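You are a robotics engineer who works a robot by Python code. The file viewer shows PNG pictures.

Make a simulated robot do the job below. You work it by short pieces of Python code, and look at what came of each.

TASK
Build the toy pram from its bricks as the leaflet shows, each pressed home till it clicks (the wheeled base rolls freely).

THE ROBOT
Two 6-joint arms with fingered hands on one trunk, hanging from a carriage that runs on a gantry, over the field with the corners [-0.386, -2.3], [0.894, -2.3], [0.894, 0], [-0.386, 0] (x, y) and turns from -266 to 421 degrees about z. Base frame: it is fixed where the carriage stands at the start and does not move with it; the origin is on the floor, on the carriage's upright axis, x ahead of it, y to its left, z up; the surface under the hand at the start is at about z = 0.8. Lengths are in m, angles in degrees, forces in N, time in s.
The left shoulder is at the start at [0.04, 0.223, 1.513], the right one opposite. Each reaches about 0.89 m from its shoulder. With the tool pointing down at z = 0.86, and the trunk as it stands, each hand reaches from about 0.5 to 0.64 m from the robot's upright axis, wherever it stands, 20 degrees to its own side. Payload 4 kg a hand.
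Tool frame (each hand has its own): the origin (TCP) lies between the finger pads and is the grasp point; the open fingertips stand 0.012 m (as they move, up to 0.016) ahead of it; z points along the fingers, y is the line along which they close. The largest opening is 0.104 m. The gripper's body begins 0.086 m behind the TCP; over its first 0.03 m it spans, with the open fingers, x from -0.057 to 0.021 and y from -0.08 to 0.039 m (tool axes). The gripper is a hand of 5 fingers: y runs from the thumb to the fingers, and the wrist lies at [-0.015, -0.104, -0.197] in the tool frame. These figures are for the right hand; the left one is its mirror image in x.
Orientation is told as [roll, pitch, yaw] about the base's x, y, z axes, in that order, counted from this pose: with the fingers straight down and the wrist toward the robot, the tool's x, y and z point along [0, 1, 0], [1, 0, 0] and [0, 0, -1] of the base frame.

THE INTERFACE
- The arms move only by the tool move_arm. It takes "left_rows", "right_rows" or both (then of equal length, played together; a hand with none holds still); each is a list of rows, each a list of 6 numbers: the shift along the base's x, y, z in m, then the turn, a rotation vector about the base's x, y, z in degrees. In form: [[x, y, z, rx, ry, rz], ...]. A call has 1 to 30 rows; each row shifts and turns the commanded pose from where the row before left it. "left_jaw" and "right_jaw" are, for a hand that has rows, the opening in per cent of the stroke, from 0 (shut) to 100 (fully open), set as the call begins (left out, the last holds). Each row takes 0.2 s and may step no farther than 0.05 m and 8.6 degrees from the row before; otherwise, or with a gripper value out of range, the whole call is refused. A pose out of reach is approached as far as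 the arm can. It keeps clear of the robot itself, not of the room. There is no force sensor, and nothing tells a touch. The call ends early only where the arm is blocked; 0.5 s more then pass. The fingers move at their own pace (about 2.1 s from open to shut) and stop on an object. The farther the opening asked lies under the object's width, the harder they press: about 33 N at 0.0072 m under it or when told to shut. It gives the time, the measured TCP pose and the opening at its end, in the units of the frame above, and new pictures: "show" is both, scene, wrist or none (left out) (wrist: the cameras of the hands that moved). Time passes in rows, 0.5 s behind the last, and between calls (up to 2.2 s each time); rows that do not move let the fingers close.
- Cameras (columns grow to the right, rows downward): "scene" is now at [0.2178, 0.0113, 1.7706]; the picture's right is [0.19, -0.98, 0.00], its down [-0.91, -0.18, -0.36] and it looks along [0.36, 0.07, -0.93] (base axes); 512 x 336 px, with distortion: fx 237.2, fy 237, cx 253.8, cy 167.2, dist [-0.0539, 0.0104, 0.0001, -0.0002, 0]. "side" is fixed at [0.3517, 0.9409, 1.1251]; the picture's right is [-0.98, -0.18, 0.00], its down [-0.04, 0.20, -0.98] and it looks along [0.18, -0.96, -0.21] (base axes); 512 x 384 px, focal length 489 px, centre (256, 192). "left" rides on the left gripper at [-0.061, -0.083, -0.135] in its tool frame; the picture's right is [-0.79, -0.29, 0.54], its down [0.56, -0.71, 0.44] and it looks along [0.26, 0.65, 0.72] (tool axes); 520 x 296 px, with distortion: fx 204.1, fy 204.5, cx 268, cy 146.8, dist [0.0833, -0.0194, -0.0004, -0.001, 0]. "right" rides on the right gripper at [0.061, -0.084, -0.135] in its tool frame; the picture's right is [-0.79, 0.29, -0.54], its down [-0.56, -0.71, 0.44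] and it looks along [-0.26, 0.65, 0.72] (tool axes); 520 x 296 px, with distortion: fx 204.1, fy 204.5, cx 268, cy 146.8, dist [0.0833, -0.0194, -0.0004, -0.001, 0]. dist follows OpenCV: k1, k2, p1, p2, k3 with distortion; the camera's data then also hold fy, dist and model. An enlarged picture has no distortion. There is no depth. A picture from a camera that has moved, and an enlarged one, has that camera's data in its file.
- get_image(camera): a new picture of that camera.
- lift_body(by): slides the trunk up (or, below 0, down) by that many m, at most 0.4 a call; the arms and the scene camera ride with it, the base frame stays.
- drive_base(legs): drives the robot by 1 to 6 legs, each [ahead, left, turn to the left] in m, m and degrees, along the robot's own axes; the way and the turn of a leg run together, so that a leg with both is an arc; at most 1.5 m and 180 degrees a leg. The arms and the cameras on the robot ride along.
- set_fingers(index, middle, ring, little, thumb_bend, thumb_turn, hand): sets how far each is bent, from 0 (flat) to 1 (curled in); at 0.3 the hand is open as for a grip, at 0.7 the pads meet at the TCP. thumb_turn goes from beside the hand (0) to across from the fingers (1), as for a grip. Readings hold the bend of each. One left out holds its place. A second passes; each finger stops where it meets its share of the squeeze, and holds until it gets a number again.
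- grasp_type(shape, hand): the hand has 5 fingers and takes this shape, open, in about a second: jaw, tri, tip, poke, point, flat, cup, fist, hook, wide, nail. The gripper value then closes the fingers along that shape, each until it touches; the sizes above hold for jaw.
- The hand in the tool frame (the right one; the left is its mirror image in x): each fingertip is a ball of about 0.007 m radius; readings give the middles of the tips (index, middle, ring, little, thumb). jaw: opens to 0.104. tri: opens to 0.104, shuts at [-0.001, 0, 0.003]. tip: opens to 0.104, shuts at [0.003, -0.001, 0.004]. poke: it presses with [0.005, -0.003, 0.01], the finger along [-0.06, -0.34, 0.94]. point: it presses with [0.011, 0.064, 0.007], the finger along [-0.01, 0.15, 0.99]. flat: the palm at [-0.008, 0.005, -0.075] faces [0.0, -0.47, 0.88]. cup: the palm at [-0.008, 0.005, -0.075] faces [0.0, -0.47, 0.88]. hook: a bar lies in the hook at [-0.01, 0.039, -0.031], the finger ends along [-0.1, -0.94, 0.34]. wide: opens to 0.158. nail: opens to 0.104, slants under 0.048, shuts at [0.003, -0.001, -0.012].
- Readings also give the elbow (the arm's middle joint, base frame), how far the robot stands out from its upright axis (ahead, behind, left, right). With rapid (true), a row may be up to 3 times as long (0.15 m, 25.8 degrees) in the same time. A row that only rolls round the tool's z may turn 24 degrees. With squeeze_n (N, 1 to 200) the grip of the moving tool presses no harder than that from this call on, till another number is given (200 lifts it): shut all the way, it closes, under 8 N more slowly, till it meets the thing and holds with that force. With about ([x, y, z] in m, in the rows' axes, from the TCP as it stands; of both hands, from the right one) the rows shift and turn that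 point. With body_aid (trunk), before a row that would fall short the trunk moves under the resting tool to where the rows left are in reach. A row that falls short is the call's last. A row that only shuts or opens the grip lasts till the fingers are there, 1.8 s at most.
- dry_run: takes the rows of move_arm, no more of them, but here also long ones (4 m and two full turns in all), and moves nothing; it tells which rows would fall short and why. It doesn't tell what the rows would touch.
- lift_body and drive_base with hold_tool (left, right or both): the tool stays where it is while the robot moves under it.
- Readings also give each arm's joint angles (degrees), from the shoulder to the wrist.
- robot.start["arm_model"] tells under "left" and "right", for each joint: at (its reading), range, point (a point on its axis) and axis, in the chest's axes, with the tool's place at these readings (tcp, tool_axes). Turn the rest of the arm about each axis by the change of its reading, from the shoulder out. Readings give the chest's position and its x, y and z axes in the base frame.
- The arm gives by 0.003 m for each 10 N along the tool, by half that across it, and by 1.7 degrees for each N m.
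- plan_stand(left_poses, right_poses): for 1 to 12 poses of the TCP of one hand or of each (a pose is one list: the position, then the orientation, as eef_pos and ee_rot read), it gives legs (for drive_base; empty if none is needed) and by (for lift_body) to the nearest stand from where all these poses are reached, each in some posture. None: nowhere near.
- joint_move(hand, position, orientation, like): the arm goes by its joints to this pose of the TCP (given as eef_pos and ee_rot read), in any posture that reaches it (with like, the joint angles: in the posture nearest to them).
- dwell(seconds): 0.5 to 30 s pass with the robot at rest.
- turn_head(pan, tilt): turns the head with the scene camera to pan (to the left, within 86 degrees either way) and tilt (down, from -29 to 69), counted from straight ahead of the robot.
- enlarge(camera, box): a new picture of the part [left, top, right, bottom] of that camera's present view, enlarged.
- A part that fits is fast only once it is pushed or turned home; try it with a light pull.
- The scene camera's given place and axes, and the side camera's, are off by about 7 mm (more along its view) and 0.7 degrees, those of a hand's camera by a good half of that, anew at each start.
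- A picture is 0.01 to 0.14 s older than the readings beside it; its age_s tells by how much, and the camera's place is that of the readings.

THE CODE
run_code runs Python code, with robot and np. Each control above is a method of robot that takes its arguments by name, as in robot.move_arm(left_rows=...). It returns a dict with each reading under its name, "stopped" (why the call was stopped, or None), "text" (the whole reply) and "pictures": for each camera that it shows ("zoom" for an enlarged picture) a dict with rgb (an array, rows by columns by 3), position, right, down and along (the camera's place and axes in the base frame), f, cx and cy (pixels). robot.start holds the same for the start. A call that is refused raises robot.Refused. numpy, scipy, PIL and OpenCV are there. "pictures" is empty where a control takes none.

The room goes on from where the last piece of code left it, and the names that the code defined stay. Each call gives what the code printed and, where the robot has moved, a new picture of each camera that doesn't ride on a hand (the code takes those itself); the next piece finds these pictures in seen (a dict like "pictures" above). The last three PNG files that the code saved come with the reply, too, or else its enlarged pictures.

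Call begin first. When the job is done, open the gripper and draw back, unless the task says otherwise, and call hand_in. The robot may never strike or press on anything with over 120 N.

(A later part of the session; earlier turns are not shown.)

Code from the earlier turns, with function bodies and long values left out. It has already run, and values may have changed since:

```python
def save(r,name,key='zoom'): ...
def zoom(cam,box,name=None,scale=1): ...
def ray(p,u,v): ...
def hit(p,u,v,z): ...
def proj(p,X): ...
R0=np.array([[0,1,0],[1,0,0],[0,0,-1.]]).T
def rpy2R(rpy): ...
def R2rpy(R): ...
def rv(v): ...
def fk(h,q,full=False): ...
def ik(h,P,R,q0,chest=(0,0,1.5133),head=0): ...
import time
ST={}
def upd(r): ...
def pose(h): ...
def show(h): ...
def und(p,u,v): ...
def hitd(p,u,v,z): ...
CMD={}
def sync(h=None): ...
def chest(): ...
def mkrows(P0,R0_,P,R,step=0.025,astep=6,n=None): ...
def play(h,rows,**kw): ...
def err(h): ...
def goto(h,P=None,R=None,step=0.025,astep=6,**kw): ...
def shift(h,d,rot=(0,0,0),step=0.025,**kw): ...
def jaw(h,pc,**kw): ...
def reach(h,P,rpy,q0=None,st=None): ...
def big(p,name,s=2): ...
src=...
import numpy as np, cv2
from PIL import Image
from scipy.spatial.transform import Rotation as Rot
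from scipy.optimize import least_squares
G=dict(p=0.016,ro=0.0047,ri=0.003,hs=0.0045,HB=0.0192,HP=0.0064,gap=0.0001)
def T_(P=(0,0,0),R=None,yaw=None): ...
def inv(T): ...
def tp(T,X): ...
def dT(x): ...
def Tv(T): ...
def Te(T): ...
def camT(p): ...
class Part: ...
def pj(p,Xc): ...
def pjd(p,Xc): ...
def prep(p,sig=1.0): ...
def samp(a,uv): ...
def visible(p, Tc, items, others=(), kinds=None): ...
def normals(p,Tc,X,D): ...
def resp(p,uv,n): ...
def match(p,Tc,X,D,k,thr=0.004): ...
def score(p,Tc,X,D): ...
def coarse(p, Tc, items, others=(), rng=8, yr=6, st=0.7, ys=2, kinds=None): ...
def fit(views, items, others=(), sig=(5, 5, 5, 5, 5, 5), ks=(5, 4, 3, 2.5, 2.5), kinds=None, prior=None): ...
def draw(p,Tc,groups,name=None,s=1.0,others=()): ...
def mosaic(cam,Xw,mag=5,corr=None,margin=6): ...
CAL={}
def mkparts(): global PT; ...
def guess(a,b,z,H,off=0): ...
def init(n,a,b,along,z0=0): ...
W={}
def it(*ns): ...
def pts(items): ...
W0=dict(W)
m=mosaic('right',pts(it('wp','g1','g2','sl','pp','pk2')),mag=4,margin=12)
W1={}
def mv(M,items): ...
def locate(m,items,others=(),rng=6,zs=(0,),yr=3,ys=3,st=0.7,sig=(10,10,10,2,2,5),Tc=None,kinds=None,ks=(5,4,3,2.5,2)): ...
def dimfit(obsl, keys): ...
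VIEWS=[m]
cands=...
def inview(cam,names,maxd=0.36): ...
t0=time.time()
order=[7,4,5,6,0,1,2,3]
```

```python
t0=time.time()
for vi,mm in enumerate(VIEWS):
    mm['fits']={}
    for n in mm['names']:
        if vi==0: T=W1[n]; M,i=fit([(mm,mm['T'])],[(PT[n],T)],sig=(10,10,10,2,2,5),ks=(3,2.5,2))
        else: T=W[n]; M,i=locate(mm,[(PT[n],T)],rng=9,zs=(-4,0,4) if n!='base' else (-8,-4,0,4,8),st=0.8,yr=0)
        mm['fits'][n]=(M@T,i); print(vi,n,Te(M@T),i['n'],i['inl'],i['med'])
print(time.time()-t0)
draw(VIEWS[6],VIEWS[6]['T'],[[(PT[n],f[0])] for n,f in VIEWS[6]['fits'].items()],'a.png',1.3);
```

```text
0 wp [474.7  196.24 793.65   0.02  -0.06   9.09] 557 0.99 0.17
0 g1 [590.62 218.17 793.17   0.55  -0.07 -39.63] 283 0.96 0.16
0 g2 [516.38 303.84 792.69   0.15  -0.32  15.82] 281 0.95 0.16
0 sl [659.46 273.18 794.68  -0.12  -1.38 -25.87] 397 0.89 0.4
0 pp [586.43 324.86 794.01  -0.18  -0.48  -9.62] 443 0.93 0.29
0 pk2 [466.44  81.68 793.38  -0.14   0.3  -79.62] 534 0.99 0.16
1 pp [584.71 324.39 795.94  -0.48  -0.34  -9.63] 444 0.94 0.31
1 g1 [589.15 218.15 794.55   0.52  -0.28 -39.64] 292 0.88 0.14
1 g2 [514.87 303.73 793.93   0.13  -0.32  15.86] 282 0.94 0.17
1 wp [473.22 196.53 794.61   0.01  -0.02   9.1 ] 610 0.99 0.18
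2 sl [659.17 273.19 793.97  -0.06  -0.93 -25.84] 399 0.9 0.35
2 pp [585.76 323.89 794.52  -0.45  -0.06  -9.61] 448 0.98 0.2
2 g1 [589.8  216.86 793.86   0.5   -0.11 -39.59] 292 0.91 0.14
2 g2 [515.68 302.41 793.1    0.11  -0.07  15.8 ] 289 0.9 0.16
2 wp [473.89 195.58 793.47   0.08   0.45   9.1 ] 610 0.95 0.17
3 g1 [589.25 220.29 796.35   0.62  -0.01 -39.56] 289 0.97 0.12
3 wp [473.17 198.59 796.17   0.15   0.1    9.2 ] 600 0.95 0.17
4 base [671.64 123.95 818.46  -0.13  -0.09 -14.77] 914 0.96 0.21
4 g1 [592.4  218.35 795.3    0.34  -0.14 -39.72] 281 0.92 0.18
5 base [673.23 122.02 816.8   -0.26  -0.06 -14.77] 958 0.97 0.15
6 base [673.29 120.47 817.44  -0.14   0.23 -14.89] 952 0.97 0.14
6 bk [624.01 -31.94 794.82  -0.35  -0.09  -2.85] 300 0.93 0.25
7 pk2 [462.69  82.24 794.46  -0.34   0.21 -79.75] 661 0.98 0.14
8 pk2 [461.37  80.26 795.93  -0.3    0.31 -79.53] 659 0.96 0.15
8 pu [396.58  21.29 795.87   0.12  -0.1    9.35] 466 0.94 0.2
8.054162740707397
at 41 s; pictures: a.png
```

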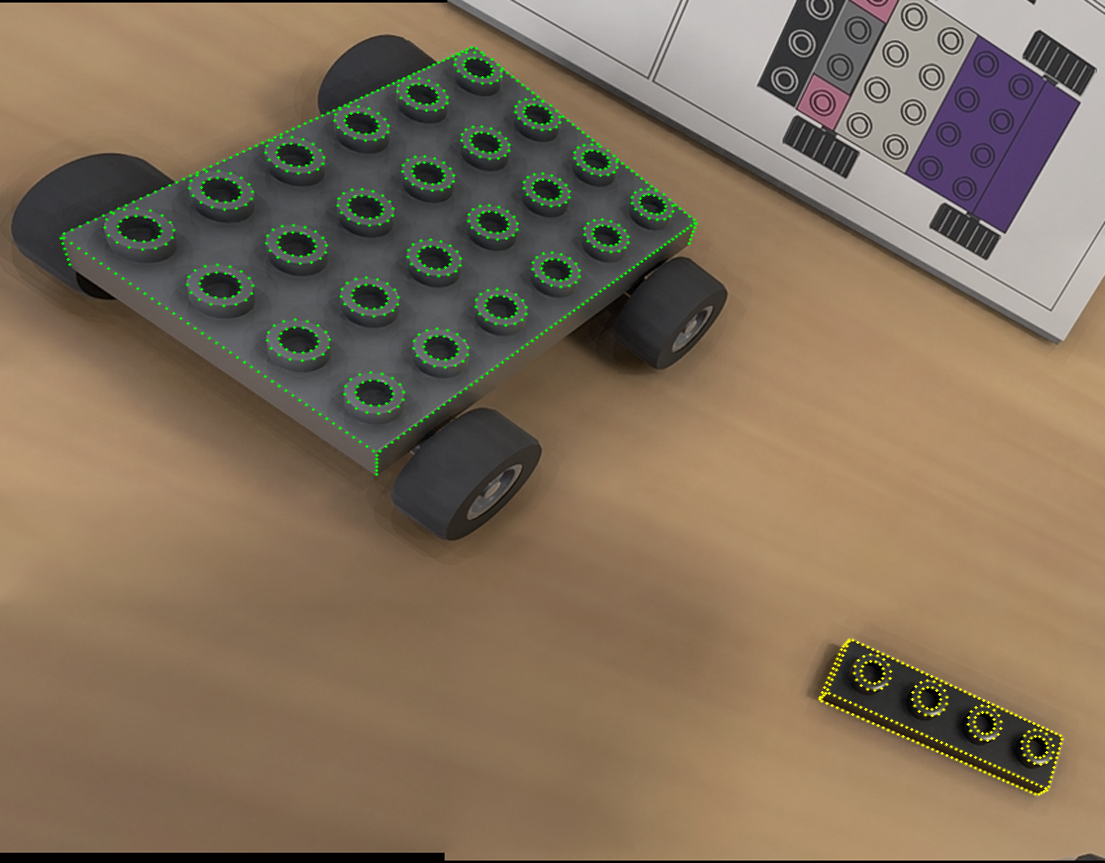

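```python
def avgT(Ts): return T_(np.mean([T[:3,3] for T in Ts],0),Rot.from_matrix([T[:3,:3] for T in Ts]).mean().as_matrix())
def wdiff(A,B): return np.r_[(A[:3,3]-B[:3,3])*1000,Rot.from_matrix(A[:3,:3]@B[:3,:3].T).as_rotvec(degrees=True)]
def wadd(T,x): return T_(T[:3,3]+np.array(x[:3])*1e-3,rv(x[3:6])@T[:3,:3])
MOUNT={'right':avgT([inv(v['tool'])@v['Tn'] for v in VIEWS])}
print([Tv(inv(MOUNT['right'])@inv(v['tool'])@v['Tn']).round(2) for v in VIEWS[:3]])
def bundle(VIEWS,cam,keys=['ro','ri','hs','HB','HP','gap'],fixmap=False):
    names=sorted({n for v in VIEWS for n in v['fits']}); O=[]
    for vi,mm in enumerate(VIEWS):
        for n,(T,_) in mm['fits'].items():
            b=PT[n]; X,D,K=visible(mm,mm['T'],[(b,T)],kinds=(0,1,2,4) if n=='sl' else None); ok,q,nn,w=match(mm,mm['T'],X,D,2.5)
            Xl=tp(inv(T),X[ok]); idx=np.argmin(np.linalg.norm(b.X[None]-Xl[:,None],axis=2),1)
            O.append((vi,n,idx,q[ok],nn[ok]))
    G0=dict(G); base={n:PT[n].X.copy() for n in PT}; der={}
    for k in keys:
        G[k]=G0[k]+1e-8; mkparts(); der[k]={n:(PT[n].X-base[n])/1e-8 for n in PT}; G[k]=G0[k]
    mkparts(); nk=len(keys); nv=len(VIEWS)
    off=np.mean([wdiff(v['tool'],v['cmd']) for v in VIEWS],0)
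    init={n:np.mean([Te(v['fits'][n][0])[[0,1,5]] for v in VIEWS if n in v['fits']],0) for n in names}
    def unpack(x):
        d=x[:nk]; c=x[nk:nk+6]; zt,zb=x[nk+6:nk+8]; vv=x[nk+8:nk+8+6*nv].reshape(-1,6); pp=x[nk+8+6*nv:].reshape(-1,3)
        Wn={n:T_(((init[n][0]+pp[j,0])/1e3,(init[n][1]+pp[j,1])/1e3,0.794+zt/1e3+(0.023+zb/1e3 if n=='base' else 0)),yaw=init[n][2]+pp[j,2]) for j,n in enumerate(names)}
        Ts=[wadd(v['cmd'],off+vv[j]) for j,v in enumerate(VIEWS)]
        return d,c,vv,Wn,Ts
    def res(x):
        d,c,vv,Wn,Ts=unpack(x); out=[]; Ci=[inv(T@MOUNT[cam]@dT(c)) for T in Ts]
        for vi,n,idx,q,nn in O:
            X=base[n][idx]+sum(der[k][n][idx]*d[i]*1e-3 for i,k in enumerate(keys))
            r=((pj(VIEWS[vi],tp(Ci[vi]@Wn[n],X))-q)*nn).sum(1); out.append(np.sign(r)*np.sqrt(np.log1p((r/0.6)**2))*0.6)
        out.append((vv/np.array([.5,.5,.5,.12,.12,.12])).ravel())
        out+=[wdiff(T,v['tool'])/np.array([.8,.8,.8,.13,.13,.13]) for T,v in zip(Ts,VIEWS)]
        out.append(c/np.array([3,3,3,.4,.4,.4]))
        return np.concatenate(out)
    x0=np.zeros(nk+8+6*nv+3*len(names))
    # start: put each view where its fits say
    Wn=unpack(x0)[3]
    for j,v in enumerate(VIEWS):
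        Tc=avgT([Wn[n]@inv(f[0])@v['T'] for n,f in v['fits'].items() if n!='sl' or len(v['fits'])==1])
        x0[nk+8+6*j:nk+14+6*j]=wdiff(Tc@inv(MOUNT[cam]),wadd(v['cmd'],off))
    s=least_squares(res,x0,max_nfev=40,diff_step=None,x_scale='jac'); d,c,vv,Wn,Ts=unpack(s.x)
    sd=np.sqrt(np.diag(np.linalg.pinv(s.jac.T@s.jac)))
    print({k:round(float(G0[k]*1000+d[i]),3) for i,k in enumerate(keys)},'med',np.median(abs(s.fun)))
    print('cal',c.round(2),'sd',sd[nk:nk+8].round(2),'in tool',(MOUNT[cam][:3,:3]@c[:3]).round(2),'off',off.round(2)); print(vv.round(2))
    for n in names: print(n,Te(Wn[n]))
    return {k:G0[k]+d[i]/1e3 for i,k in enumerate(keys)},dT(c),Wn,off
t0=time.time(); Gn,Cn,Wn,off=bundle(VIEWS,'right'); print(time.time()-t0)
Image.new('RGB',(8,8)).save('a.png')
```

```text
[array([-0.69,  2.32,  0.38,  0.11,  0.06,  0.08]), array([-0.63, -0.11,  0.71, -0.12,  0.12, -0.11]), array([ 0.52, -0.34, -0.1 ,  0.02,  0.09, -0.05])]
Traceback (most recent call last):
  File "code19", line 46, in <module>
    t0=time.time(); Gn,Cn,Wn,off=bundle(VIEWS,'right'); print(time.time()-t0)
                                 ~~~~~~^^^^^^^^^^^^^^^
  File "code19", line 16, in bundle
    G[k]=G0[k]+1e-8; mkparts(); der[k]={n:(PT[n].X-base[n])/1e-8 for n in PT}; G[k]=G0[k]
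                                           ~~~~~~~^~~~~~~~
ValueError: operands could not be broadcast together with shapes (688,3) (692,3)
at 41 s; pictures: none, as the robot has not moved
```

```python
G.update(ro=0.00465,ri=0.00292,hs=0.0043,HB=0.0190,HP=0.0062,gap=0.0002,lip=0.004)
src=src.replace("int(L/0.0014)","int(L/0.00141+0.0137)"); open('vis.py','w').write(src); Gs=dict(G); exec(src); G.update(Gs); mkparts()
print(robot.get_image(camera='right').keys())
t0=time.time(); Gn,Cn,Wn,off=bundle(VIEWS,'right'); print(time.time()-t0)
for v in VIEWS: print(wdiff(v['tool'],v['cmd']).round(2),wdiff(v['Tn']@inv(MOUNT['right']),v['cmd']).round(2))
print(MOUNT['right'])
```

```text
dict_keys(['stopped', 'text', 'taken', 'pictures'])
{'ro': 4.635, 'ri': 2.908, 'hs': 4.225, 'HB': 18.657, 'HP': 5.886, 'gap': 0.225} med 0.17478634137927834
cal [ 1.66  2.36 -5.46 -0.07  0.07  0.23] sd [0.52 0.43 0.56 0.07 0.06 0.09 0.74 0.23] in tool [-1.22 -4.72 -3.79] off [ 1.59  0.23 -0.56 -0.03 -0.05  0.04]
[[-0.21  0.01  0.99 -0.13  0.19 -0.25]
 [-1.05 -0.11 -0.32 -0.08 -0.18 -0.08]
 [ 0.72  0.31 -0.57  0.14 -0.06  0.04]
 [-0.75  0.85  0.78  0.12  0.14  0.1 ]
 [-0.63 -0.29  0.38 -0.02  0.21 -0.06]
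 [ 0.74 -0.84  0.23 -0.05 -0.13  0.09]
 [-0.5  -0.06 -0.88  0.06  0.07  0.14]
 [ 0.89 -0.13 -0.1   0.24 -0.2   0.29]
 [ 0.79  0.27 -0.51 -0.05 -0.15 -0.27]]
base [668.51 119.55 821.45   0.     0.   -15.02]
bk [618.49 -32.47 799.77   0.     0.    -2.86]
g1 [589.17 213.12 799.77   0.     0.   -39.79]
g2 [515.59 298.49 799.77   0.     0.    15.57]
pk2 [465.03  77.73 799.77   0.     0.   -79.8 ]
pp [585.77 320.82 799.77   0.     0.    -9.82]
pu [399.91  19.42 799.77   0.     0.     9.08]
sl [658.55 269.38 799.77   0.     0.   -26.11]
wp [473.6  192.32 799.77   0.     0.     8.87]
27.823121070861816
[ 1.5   1.2   0.3  -0.26  0.15 -0.2 ] [ 1.53 -0.3  -1.19 -0.11  0.12 -0.23]
[-0.1  -0.3  -0.4  -0.05 -0.19 -0.  ] [ 0.08 -0.17 -1.08 -0.16 -0.36 -0.04]
[ 1.3   0.6  -1.5   0.08 -0.06  0.  ] [ 2.04  0.84 -1.02  0.06 -0.16  0.04]
[1.7  0.8  0.   0.05 0.09 0.1 ] [0.89 1.92 1.47 0.03 0.07 0.19]
[ 1.7  -0.9   0.7  -0.04  0.13  0.03] [ 1.48 -0.96  0.14 -0.09  0.27  0.04]
[ 0.6  -0.2  -0.1  -0.25 -0.2   0.1 ] [ 3.49 -0.99 -0.77 -0.18 -0.15  0.18]
[ 1.6  -0.4  -1.7   0.02  0.1   0.2 ] [ 1.6   0.38 -1.27  0.1   0.18  0.07]
[ 3.6   1.   -1.    0.25 -0.26  0.3 ] [ 2.98 -0.03 -1.12  0.28 -0.18  0.24]
[ 2.4   0.3  -1.3  -0.11 -0.2  -0.2 ] [ 3.36 -0.27  0.08 -0.01 -0.18 -0.14]
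[[-0.7889 -0.5578 -0.258   0.061 ]
 [ 0.2878 -0.7062  0.6469 -0.0832]
 [-0.543   0.4361  0.7176 -0.1356]
 [ 0.      0.      0.      1.    ]]
at 41 s; pictures: none, as the robot has not moved
```

```python
G.update(Gn); G['lip']=0.004; mkparts(); CAL['right']=Cn; W.update(Wn); ZT=0.7998
for n in ['pk1','dg']:
    e=Te(W0[n]); W[n]=T_((e[0]/1e3+0.002,e[1]/1e3-0.005,ZT),yaw=e[5]+0.6)
P,R=CMD['right']; Tq=wadd(T_(P,R),off); CMD['right']=(Tq[:3,3],Tq[:3,:3])
def tool(h): return T_(*CMD[h])
def look(h,items,mag=5,margin=8):
    m=mosaic(h,pts(items),mag=mag,margin=margin); m['T']=tool(h)@MOUNT[h]@CAL[h]; return m
def gotoT(h,T,**kw): return goto(h,T[:3,3],T[:3,:3],**kw)
def flatT(T): e=Te(T); return T_(T[:3,3],yaw=e[5])
def tiny(): Image.new('RGB',(8,8)).save('a.png')
def grasp_pose(Tb,yaw_rel,hz,xo=0.001,yo=0):
    # tool y along the part's direction yaw_rel, TCP hz above its bottom
    T=Tb@T_((0,0,hz),yaw=yaw_rel)@T_(R=R0); return T@T_((xo,yo,0))
Tg=grasp_pose(W['g1'],90,0.0175); print(Te(W['g1']),R2rpy(Tg[:3,:3]),reach('right',Tg[:3,3],Tg[:3,:3]))
```

```text
[589.17 213.12 799.77   0.     0.   -39.79] [ 0.      0.     50.2128] (np.True_, np.float64(5.1), [9, -18, 76, -9, -50, -15])
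at 41 s; pictures: none, as the robot has not moved
```

```python
def settle(h,n=6):
    L=[]
    for i in range(n):
        play(h,[[0.]*6]) if i%2 else play(h,[[0,0,0.002,0,0,0],[0,0,-0.002,0,0,0]])
        L.append(wdiff(T_(*pose(h)),tool(h)))
    T=wadd(tool(h),np.mean(L,0)); CMD[h]=(T[:3,3],T[:3,:3]); return np.mean(L,0).round(2),np.std(L,0).round(2)
r=goto('right',(0.60,0.06,0.92),[0,0,60])
r=upd(robot.drive_base(legs=[[0,0,15]])); sync(); print(chest())
print(reach('right',Tg[:3,3],Tg[:3,:3]),reach('right',(0.68,0.115,0.85),[0,0,75]),reach('right',(0.515,0.30,0.82),[0,0,105]))
gotoT('right',T_((0,0,0.045))@Tg,right_jaw=38); print(settle('right')); show('right'); print(ST['right_fingertips'])
def onTable(h,n,rng=5,z=None,name='a.png'):
    m=look(h,it(n)); T=flatT(W[n])
    M,i=locate(m,[(PT[n],T)],rng=rng,sig=(10,10,0.5,.15,.15,5)); print(n,Te(M@T),i); W[n]=flatT(M@T)
    if name: draw(m,m['T'],[[(PT[n],M@T)]],name,1.5)
    return m
m=onTable('right','g1')
```

```text
(array([ 0.0965, -0.0009,  1.3925]), np.float64(49.96114178977146))
(np.True_, np.float64(18.2), [0, -5, 90, -5, -52, 0]) (np.True_, np.float64(47.7), [-1, 25, 94, 41, -59, -28]) (np.True_, np.float64(15.5), [12, -8, 81, 23, -71, -58])
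(array([-0.04,  0.67, -0.02,  0.04,  0.2 , -0.03]), array([0.09, 0.78, 0.58, 0.02, 0.03, 0.04]))
right [0.5885 0.2141 0.8617] [0.2, 0.1, 50.2] w 0.0395 q [-0.6, -5.5, 0.0, 98.1, -4.7, -60.5, -1.1]
[[0.0084, 0.0269, 0.0043], [-0.01, 0.0266, 0.0038], [-0.0264, -0.0067, -0.0558], [-0.042, -0.0098, -0.0611], [0.0009, -0.0269, 0.0037]]
g1 [588.57 206.31 799.78  -0.    -0.   -35.31] {'n': 291, 'inl': 0.05, 'med': 0.27, 'sd': array([0.32, 0.4 , 0.49, 0.15, 0.15, 1.64])}
at 50 s; pictures: scene, side, a.png
```

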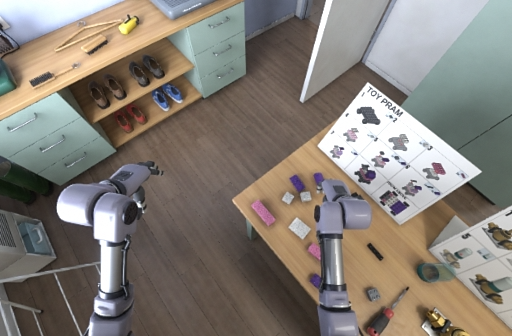

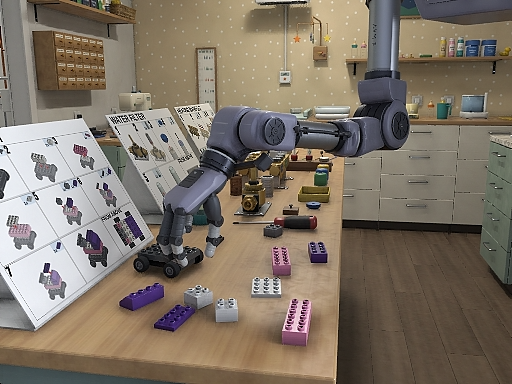

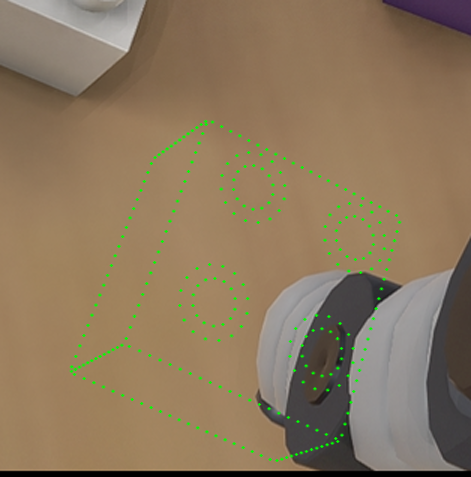

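```python
r=robot.get_image(camera='right'); big(r['pictures']['right'],'a.png')
zoom('side',[105,200,265,340],'b.png',2)
print(Tg, CMD['right'])
```

```text
[[-0.7684  0.6399  0.      0.5884]
 [ 0.6399  0.7684  0.      0.2138]
 [ 0.      0.     -1.      0.8173]
 [ 0.      0.      0.      1.    ]] (array([0.5884, 0.2144, 0.8622]), array([[-0.7681,  0.6403, -0.0036],
       [ 0.6403,  0.7681,  0.0007],
       [ 0.0032, -0.0017, -1.    ]]))
at 50 s; pictures: a.png, b.png
```

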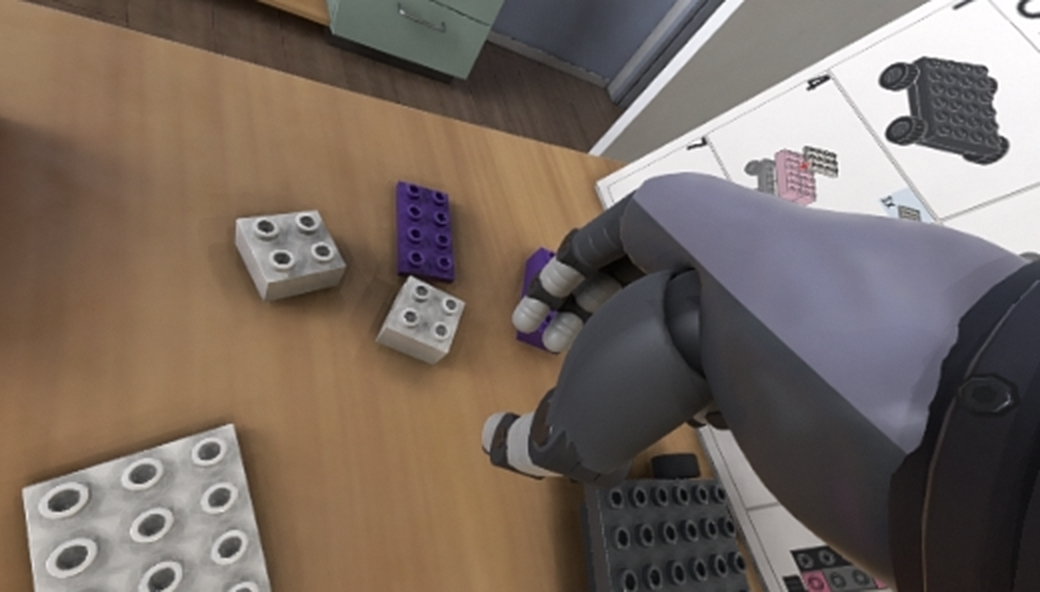

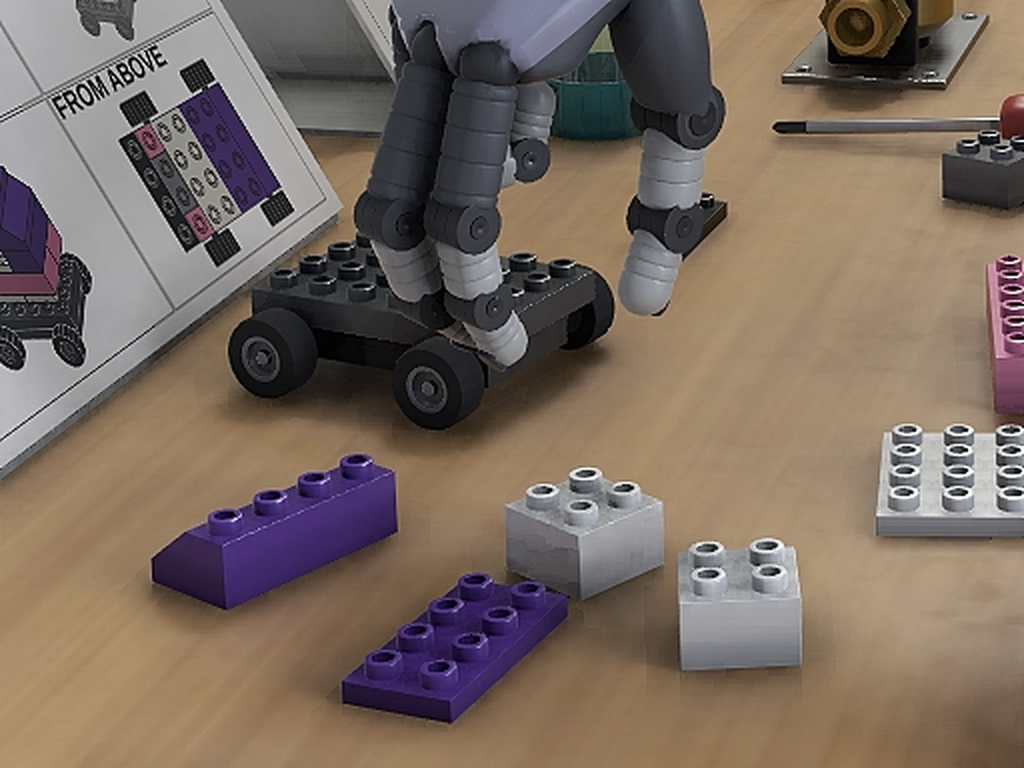

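```python
pr=r['pictures']['right']
def hitc(p,u,v,z,h='right'):
    Tc=tool(h)@MOUNT[h]@CAL[h]; q=dict(p); q.update(position=Tc[:3,3],right=Tc[:3,0],down=Tc[:3,1],along=Tc[:3,2]); return hitd(q,u,v,z)
S4=np.array([hitc(pr,u/2,v/2,ZT+0.023) for u,v in [(421,290),(451,305),(441,330),(411,317)]]); print(S4)
d=(S4[1]-S4[0])+(S4[2]-S4[3]); W['g1']=T_((*S4.mean(0)[:2],ZT),yaw=np.degrees(np.arctan2(d[1],d[0])))
for n in ['g2','pp','g1']: m=onTable('right',n)
```

```text
[[0.5672 0.2718 0.8228]
 [0.5814 0.2628 0.8228]
 [0.5729 0.2496 0.8228]
 [0.5594 0.2576 0.8228]]
g2 [516.26 298.22 799.82  -0.05  -0.03  15.65] {'n': 291, 'inl': 0.97, 'med': 0.19, 'sd': array([0.08, 0.14, 0.25, 0.13, 0.12, 0.13])}
pp [586.59 320.68 799.76  -0.07  -0.02  -9.77] {'n': 445, 'inl': 0.94, 'med': 0.18, 'sd': array([0.11, 0.22, 0.28, 0.12, 0.13, 0.1 ])}
g1 [570.26 260.63 799.93   0.    -0.04 -31.38] {'n': 292, 'inl': 0.87, 'med': 0.18, 'sd': array([0.06, 0.17, 0.29, 0.13, 0.13, 0.17])}
at 50 s; pictures: a.png
```

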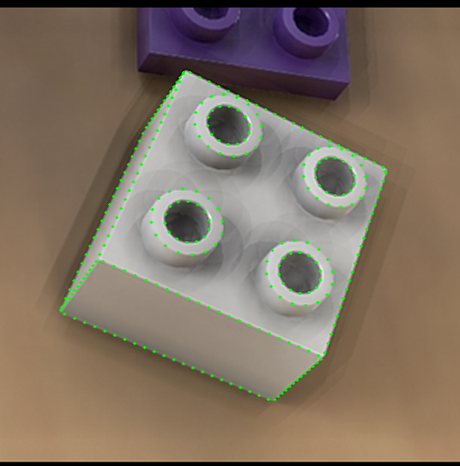

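```python
Tg=grasp_pose(W['g2'],90,0.0175); print(R2rpy(Tg[:3,:3]),reach('right',Tg[:3,3],Tg[:3,:3]))
gotoT('right',T_((0,0,0.045))@Tg,right_jaw=42); print(err('right'))
m=onTable('right','g2')
```

```text
[  0.     0.   105.65] (np.True_, np.float64(15.9), [12, -7, 80, 24, -71, -59])
(array([-0.2,  0.5, -0.7]), array([ 0.2 , -0.36,  0.05]))
g2 [516.19 298.19 800.05  -0.05   0.02  15.78] {'n': 291, 'inl': 0.84, 'med': 0.23, 'sd': array([0.1 , 0.15, 0.3 , 0.13, 0.13, 0.16])}
at 52 s; pictures: scene, side, a.png
```

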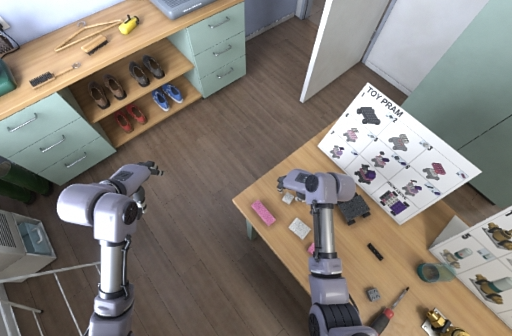

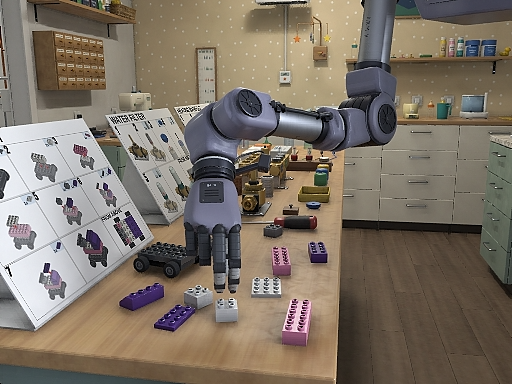

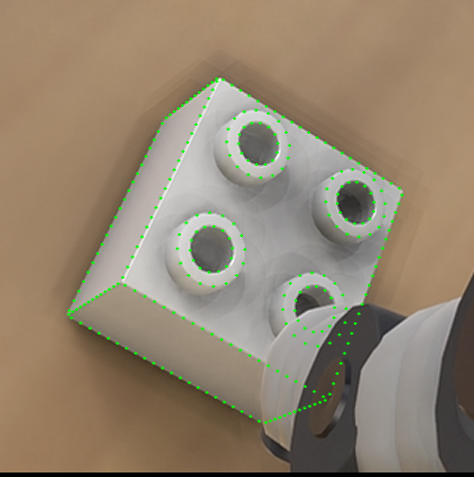

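```python
Tg=grasp_pose(W['g2'],90,0.0175)
gotoT('right',Tg,step=0.012); print(err('right'))
r=jaw('right',0,squeeze_n=200); r=play('right',[[0.]*6]*2); show('right'); print(ST['right_fingertips'],err('right'))
HELD={}
def inhand(h,n,rng=3,name='a.png',sig=(3,3,1,3,3,5),others=(),T0=None):
    T=W[n] if T0 is None else T0
    m=look(h,[(PT[n],T)],mag=6)
    M,i=locate(m,[(PT[n],T)],others,rng=rng,sig=sig,st=0.5); W[n]=M@T; HELD[h]=(n,inv(tool(h))@W[n]); print(n,Te(W[n]),'in tool',Te(T_(R=R0)@HELD[h][1]),i)
    if name: draw(m,m['T'],[it(n)],name,1.3,others)
    return m
m=inhand('right','g2')
zoom('side',[190,270,260,330],'b.png',1.5);
```

```text
(array([-1.5,  0.5, -0.1]), array([-0.02, -0.32, -0.38]))
right [0.5135 0.2983 0.8178] [-0.3, 0.1, 105.5] w 0.0206 q [11.5, -7.4, 0.0, 80.6, 23.7, -71.1, -59.2]
[[0.0066, 0.0176, 0.0043], [-0.0099, 0.0182, 0.0039], [-0.0267, -0.0059, -0.0638], [-0.0424, -0.0081, -0.0696], [-0.0018, -0.0223, 0.0029]] (array([-1.7,  0.4,  0.3]), array([-0.02, -0.32, -0.28]))
g2 [518.27 296.78 800.58  -0.61  -0.81  17.61] in tool [ -1.93  -2.62 -16.97  -0.61  -0.81 -88.17] {'n': 289, 'inl': 0.58, 'med': 0.25, 'sd': array([0.13, 0.24, 0.33, 0.28, 0.2 , 0.16])}
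at 55 s; pictures: scene, side, a.png, b.png
```

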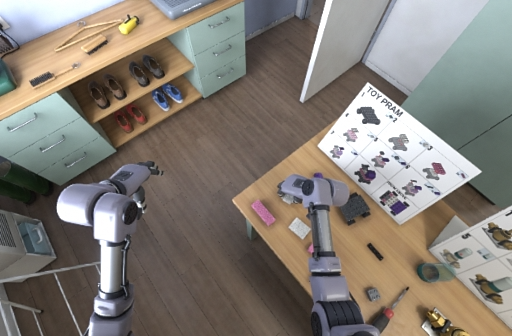

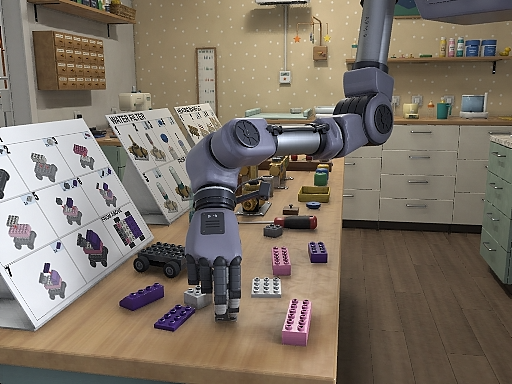

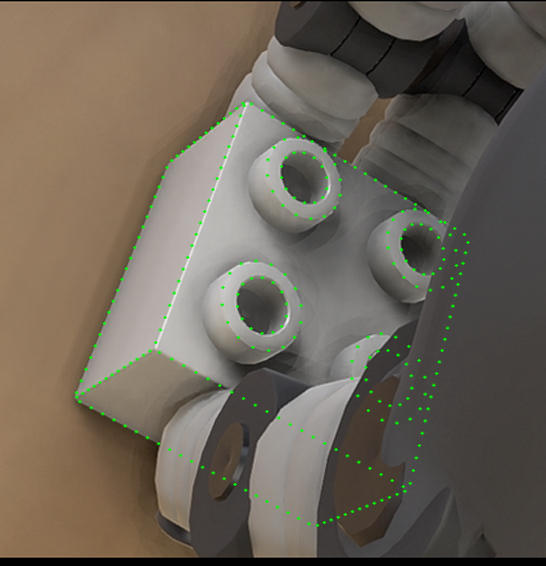

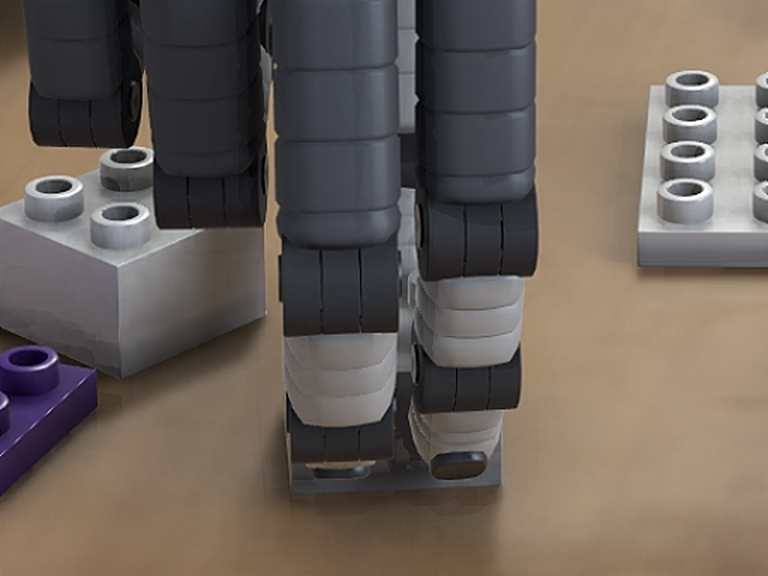

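```python
HB,HP,HD=0.0192,0.0064,0.0096
ASM={'base':np.eye(4)}
def asm(): return [(PT[n],W['base']@T) for n,T in ASM.items()]
def held(h): n,T=HELD[h]; return [(PT[n],tool(h)@T)]
def carry(h,Tpart,**kw): return gotoT(h,Tpart@inv(HELD[h][1]),**kw)
def nearest_sym(Trel,Tnow,k):
    c=[Trel@T_(yaw=360/k*i) for i in range(k)]
    return min(c,key=lambda T:np.linalg.norm(Tv(inv(W['base']@T)@Tnow)[3:]))
def measure(h,Trel,rng=3,name='a.png',mag=6,sigh=(1,1,.4,1,1,1),siga=(5,5,0.7,.3,.3,3),s=1.0,rngh=0,yr=0,ret=False):
    n=HELD[h][0]; hi=held(h); m=look(h,hi+asm(),mag=mag,margin=4)
    if rngh: M,i1=locate(m,hi,rng=rngh,sig=sigh,st=0.5)
    else: M,i1=fit([(m,m['T'])],hi,sig=sigh,ks=(5,4,3,2.5,2))
    hi=mv(M,hi); W[n]=hi[0][1]; HELD[h]=(n,inv(tool(h))@W[n])
    if rng: M,i2=locate(m,asm(),hi,rng=rng,yr=yr,ys=1.5,sig=siga,st=0.5)
    else: M,i2=fit([(m,m['T'])],asm(),hi,sig=siga,ks=(5,4,3,2.5,2))
    W['base']=M@W['base']; d=Te(inv(T_(Trel[:3,3]))@inv(W['base'])@W[n]@inv(T_(R=Trel[:3,:3])))
    print('held in tool',Te(T_(R=R0)@HELD[h][1]),i1['n'],i1['inl'],i1['sd']); print('base',Te(W['base']),i2['n'],i2['inl'],i2['sd']); print('OFFSET (base axes)',d)
    if name: draw(m,m['T'],[hi,asm()],name,s)
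    global LM; LM=m
    return d
shift('right',[0,0,0.06],step=0.015)
Trel=T_((0.016,0,HD),yaw=0); Tn=T_(yaw=75-105.6)@held('right')[0][1]; Trel=nearest_sym(Trel,Tn,4); print(Te(Trel))
Tt=W['base']@T_((0,0,0.035))@Trel@inv(HELD['right'][1]); print(reach('right',Tt[:3,3],Tt[:3,:3]),Tt[:3,3])
gotoT('right',Tt); carry('right',W['base']@T_((0,0,0.015))@Trel,step=0.01); print(err('right'))
d=measure('right',Trel,rng=5,yr=1.5)
```

```text
[16.   0.   9.6  0.   0.   0. ]
(np.True_, np.float64(44.6), [-2, 27, 99, 41, -61, -21]) [0.6822 0.1178 0.8831]
(array([ 1.2,  0.1, -1. ]), array([ 0.27, -0.53,  0.15]))
held in tool [ -2.14  -2.08 -17.1   -0.56  -0.92 -90.02] 288 0.47 [0.11 0.2  0.27 0.27 0.23 0.17]
base [667.27 119.08 822.39  -0.31   0.22 -15.18] 677 0.9 [0.04 0.06 0.1  0.11 0.12 0.05]
OFFSET (base axes) [ 0.43  0.5  14.01  0.34 -0.3  -1.69]
at 60 s; pictures: scene, side, a.png
```

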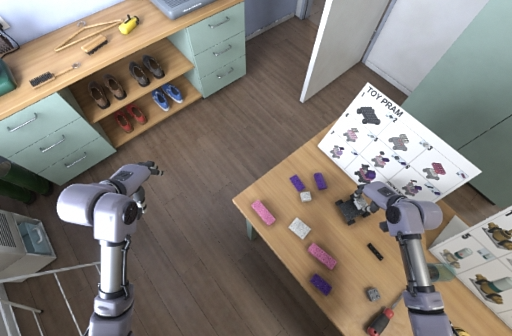

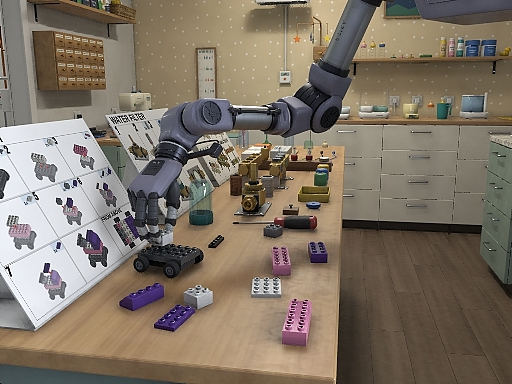

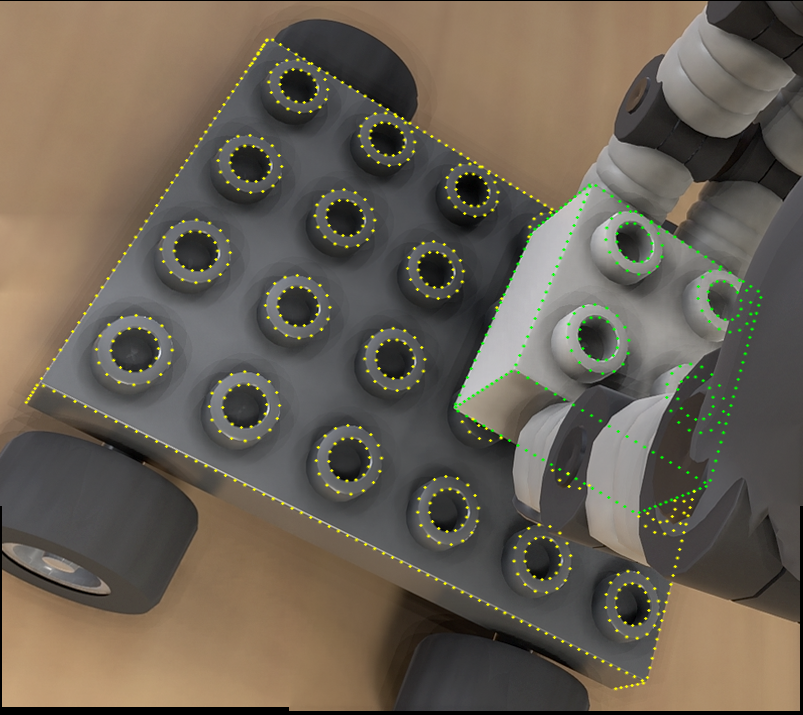

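```python
def over(h,Trel,dz,dx=0,dy=0,step=0.005,**kw): return carry(h,W['base']@T_((dx/1e3,dy/1e3,dz/1e3))@Trel,step=step,**kw)
def sideview(items,name='b.png',s=2,mag=6,margin=6):
    m=mosaic('side',pts(items),mag=mag,margin=margin)
    Image.fromarray(cv2.resize((255*(m['rgb']/255.)**0.75).astype(np.uint8),None,fx=s,fy=s,interpolation=cv2.INTER_CUBIC)).save(name); return m
over('right',Trel,6.5); d=measure('right',Trel,rng=0,name=None)
over('right',Trel,6.0); d=measure('right',Trel,rng=0,name=None)
ms=sideview(asm()+held('right'))
```

```text
held in tool [ -2.17  -2.08 -17.09  -0.62  -0.99 -90.11] 288 0.5 [0.11 0.2  0.27 0.27 0.23 0.18]
base [667.96 118.81 822.18  -0.33   0.46 -14.76] 698 0.82 [0.04 0.06 0.09 0.11 0.12 0.05]
OFFSET (base axes) [-0.81 -0.07  6.77 -0.03 -0.31 -0.52]
held in tool [ -2.21  -2.06 -17.03  -0.63  -1.14 -90.13] 288 0.53 [0.11 0.2  0.27 0.27 0.23 0.18]
base [667.64 118.41 822.1   -0.52   0.42 -14.78] 690 0.84 [0.04 0.06 0.09 0.1  0.12 0.05]
OFFSET (base axes) [ 0.21  0.39  6.13  0.17 -0.1  -0.01]
at 62 s; pictures: scene, side, b.png
```

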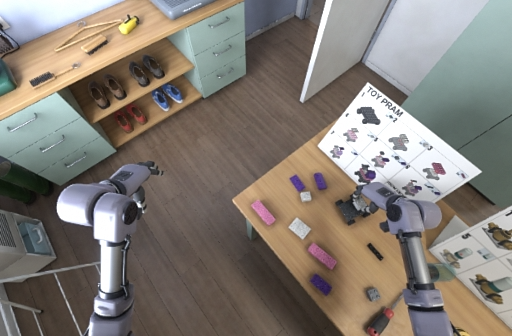

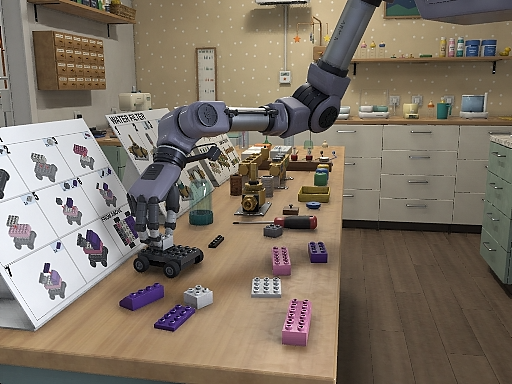

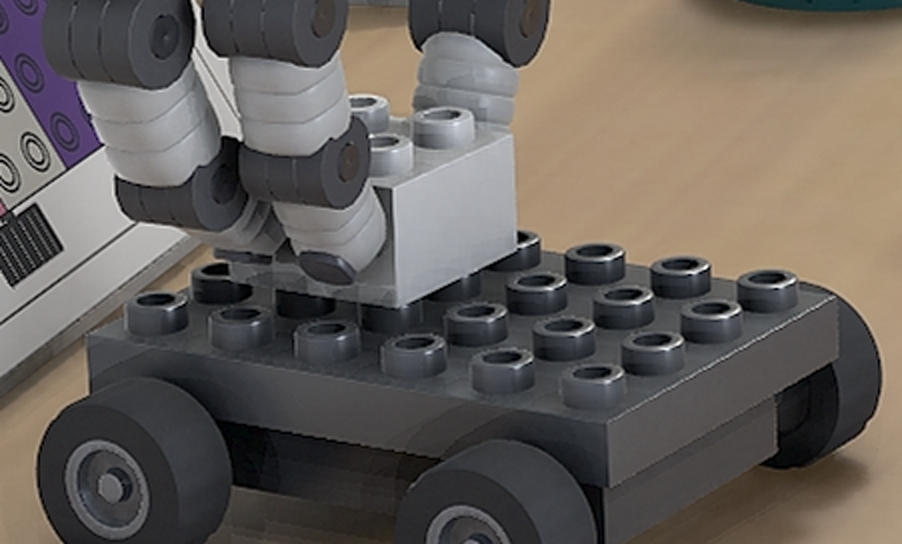

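```python
def down(h,Trel,dz,corr=(0,0),name=None,**kw):
    v=W['base'][:3,:3]@np.array([corr[0],corr[1],0])*1e-3+np.array([0,0,-dz*1e-3])
    shift(h,v,step=0.002)
    n=HELD[h][0]; d=measure(h,Trel,rng=0,name=name,siga=(5,5,3,1,1,3),sigh=(1,1,1,2,2,2),**kw); print('   arm err',err(h)); return d
d=down('right',Trel,2,(-0.1,-0.3))
d=down('right',Trel,2)
d=down('right',Trel,2,name='a.png')
ms=sideview(asm()+held('right'))
```

```text
held in tool [ -2.45  -2.52 -16.53  -0.92  -2.62 -89.72] 288 0.24 [0.18 0.32 0.44 0.36 0.33 0.29]
base [667.89 118.28 821.14  -1.44   0.66 -14.56] 691 0.31 [0.06 0.13 0.2  0.19 0.24 0.09]
OFFSET (base axes) [ 0.25 -0.39  5.65  0.81 -1.83  0.13]
   arm err (array([ 1.3,  1.1, -0.9]), array([ 0.36, -0.25, -0.24]))
held in tool [ -2.82  -2.52 -15.9   -1.1   -3.04 -89.83] 288 0.27 [0.17 0.31 0.42 0.35 0.32 0.31]
base [668.01 118.45 820.27  -1.82   0.71 -14.57] 691 0.21 [0.07 0.13 0.17 0.25 0.23 0.1 ]
OFFSET (base axes) [ 0.18 -1.05  5.14  1.01 -2.29  0.  ]
   arm err (array([0.8, 0.4, 1.4]), array([ 0.21, -0.42, -0.25]))
held in tool [ -2.44  -2.6  -16.24  -1.24  -1.14 -87.96] 288 0.56 [0.11 0.29 0.36 0.3  0.2  0.18]
base [667.97 118.05 820.87  -1.7    0.6  -14.34] 718 0.21 [0.07 0.11 0.17 0.18 0.23 0.11]
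OFFSET (base axes) [ 0.25 -0.22  2.19  0.77 -0.35  1.72]
   arm err (array([0.9, 0.4, 3.1]), array([ 0.02, -0.37, -0.04]))
at 64 s; pictures: scene, side, a.png, b.png
```

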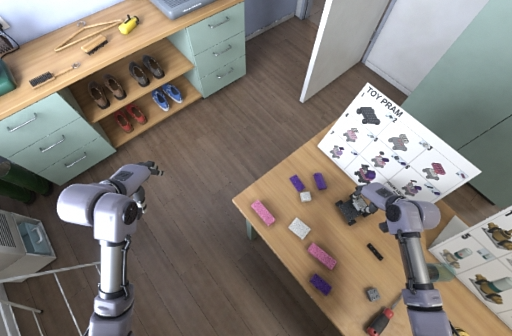

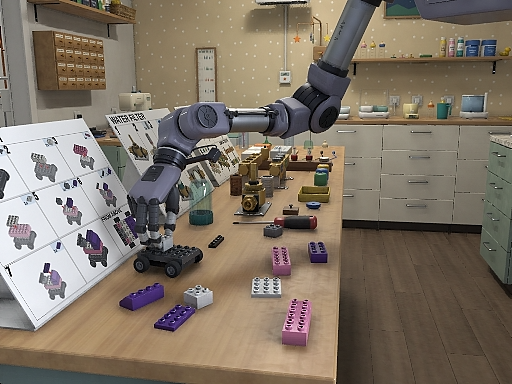

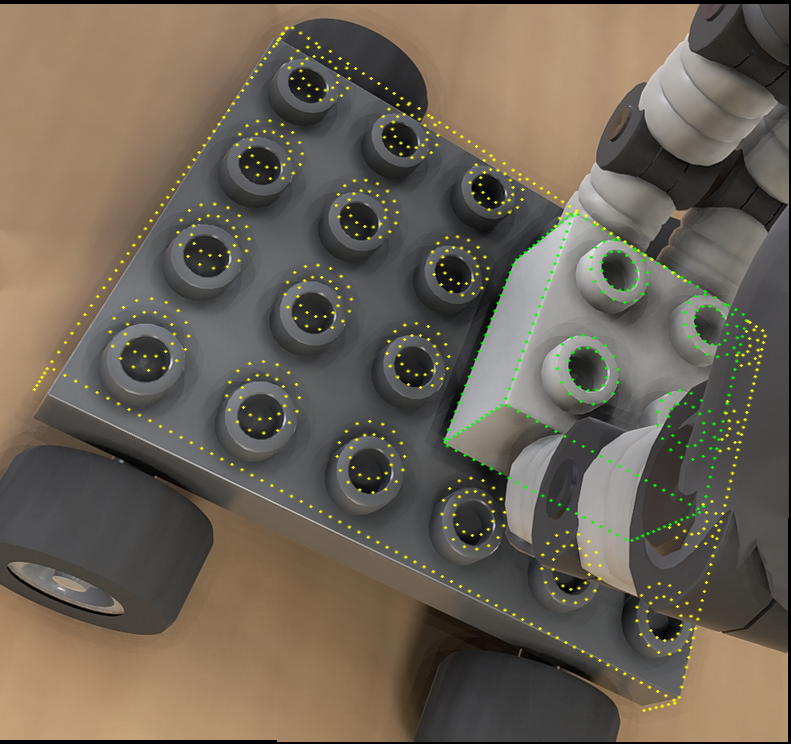

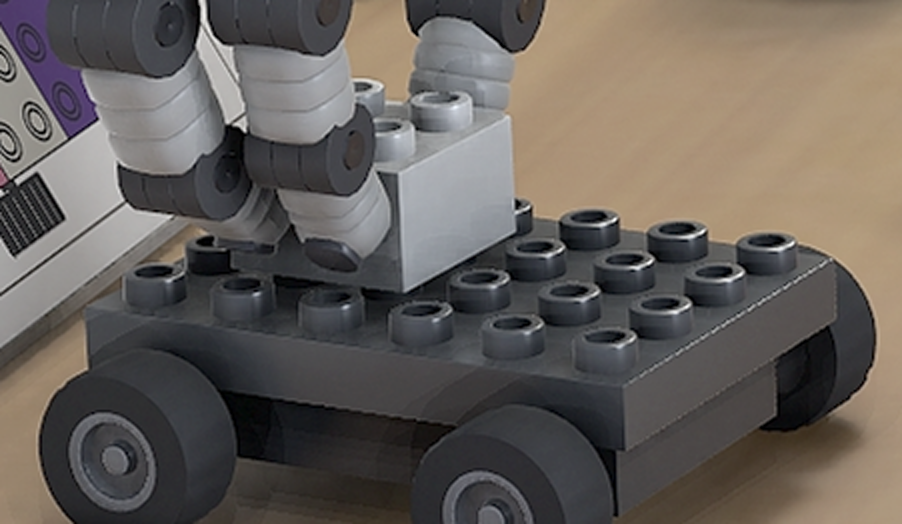

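```python
ZB=0.8218
def measure(h,Trel,rng=3,name='a.png',mag=6,sigh=(2,2,.7,2,2,2),siga=(5,5,3,.7,.7,3),s=1.0,rngh=2,yr=0,zs=(0,),flat=True,m=None,quiet=False):
    n=HELD[h][0]; hi=held(h)
    if flat: T=flatT(W['base']); T[2,3]=ZB+(pose(h)[0][2]-CMD[h][0][2]>2e-3)*(CMD[h][0][2]-pose(h)[0][2]); W['base']=T
    if m is None: m=look(h,hi+asm(),mag=mag,margin=6)
    KS=(6,5,4,3,2.5,2)
    M,i1=locate(m,hi,rng=rngh,sig=sigh,st=0.4,yr=2,ys=2,ks=KS)
    hi=mv(M,hi); W[n]=hi[0][1]; HELD[h]=(n,inv(tool(h))@W[n])
    M,i2=locate(m,asm(),hi,rng=rng,yr=yr,ys=1.5,sig=siga,st=0.5,zs=zs,ks=KS)
    W['base']=M@W['base']; d=Te(inv(T_(Trel[:3,3]))@inv(W['base'])@W[n]@inv(T_(R=Trel[:3,:3])))
    if not quiet: print('  held',Te(T_(R=R0)@HELD[h][1]),i1['inl'],' base',Te(W['base']),i2['inl'])
    print('OFFSET',d,' arm err',*err(h))
    if name: draw(m,m['T'],[hi,asm()],name,s)
    global LM; LM=m
    return d
def down(h,Trel,dz,corr=(0,0),name=None,**kw):
    v=W['base'][:3,:3]@np.array([corr[0],corr[1],0])*1e-3+np.array([0,0,-dz*1e-3]); v[2]=-dz*1e-3
    shift(h,v,step=0.002); return measure(h,Trel,name=name,**kw)
d=measure('right',Trel)
```

```text
held [ -2.33  -2.64 -16.4   -1.22  -1.12 -87.88] 0.57  base [668.28 118.3  817.68   0.64  -0.87 -13.57] 0.36
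OFFSET [ 0.39 -0.13  4.8  -1.5   1.2   1.02]  arm err [0.9 0.4 3.1] [ 0.02 -0.37 -0.04]
at 64 s; pictures: a.png
```

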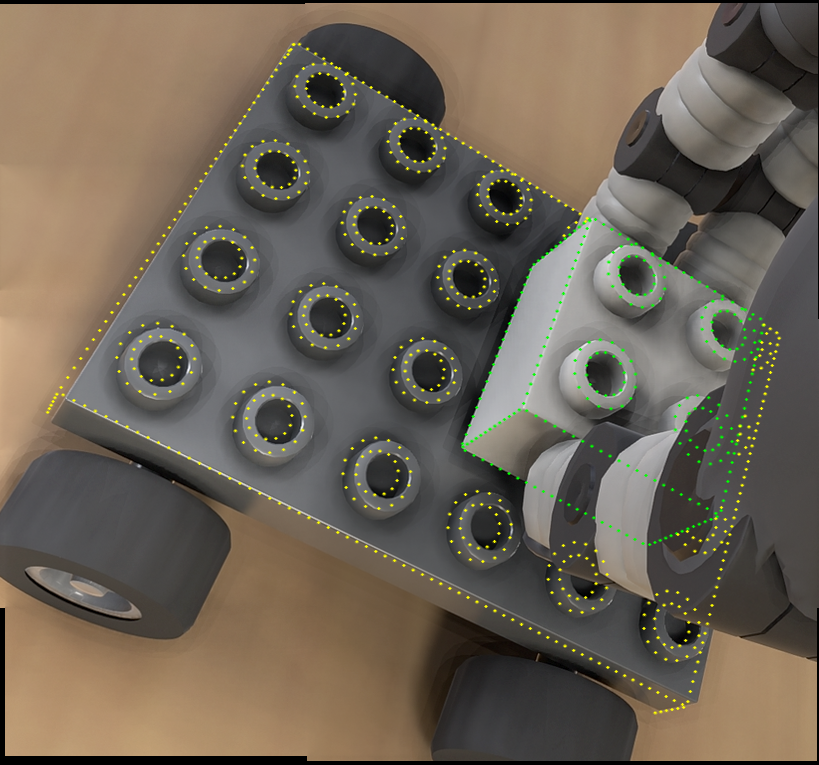

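```python
d=measure('right',Trel,yr=4.5,zs=(-3,0,3),m=LM,rng=4)
```

```text
held [ -2.28  -2.66 -16.47  -1.2   -1.11 -87.88] 0.57  base [668.27 117.76 818.97  -0.45   0.45 -12.21] 0.81
OFFSET [-0.03 -0.21  3.81 -0.4  -0.12 -0.32]  arm err [0.9 0.4 3.1] [ 0.02 -0.37 -0.04]
at 64 s; pictures: a.png
```

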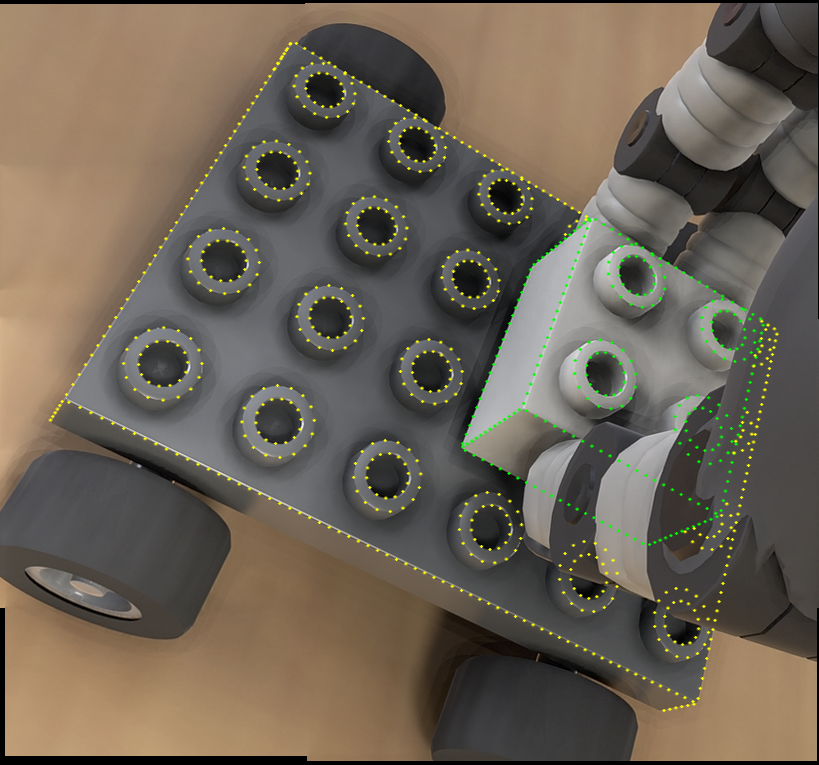

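```python
d=down('right',Trel,2,yr=3,zs=(-2,2))
if d[2]>1: d=down('right',Trel,2,yr=3,zs=(-3,0,3))
ms=sideview(asm()+held('right')); print(ST['right_fingertips'])
```

```text
held [ -2.49  -2.77 -16.31  -1.14  -1.42 -87.93] 0.55  base [668.29 117.52 817.69  -0.18   0.45 -12.27] 0.81
OFFSET [ 0.01 -0.11  3.26 -0.62 -0.43 -0.32]  arm err [2.7 1.3 4.1] [ 0.02 -0.37 -0.04]
  held [ -2.56  -2.67 -16.27  -1.08  -1.59 -88.09] 0.55  base [668.16 117.51 818.04  -0.06   0.42 -12.27] 0.75
OFFSET [ 0.06 -0.11  0.94 -0.68 -0.57 -0.49]  arm err [1.2 0.7 4. ] [-0.08 -0.34 -0.14]
[[0.0064, 0.0176, 0.0033], [-0.0102, 0.0187, 0.0038], [-0.0277, -0.0039, -0.066], [-0.0433, -0.0065, -0.0716], [-0.0007, -0.0225, 0.0034]]
at 66 s; pictures: scene, side, b.png
```

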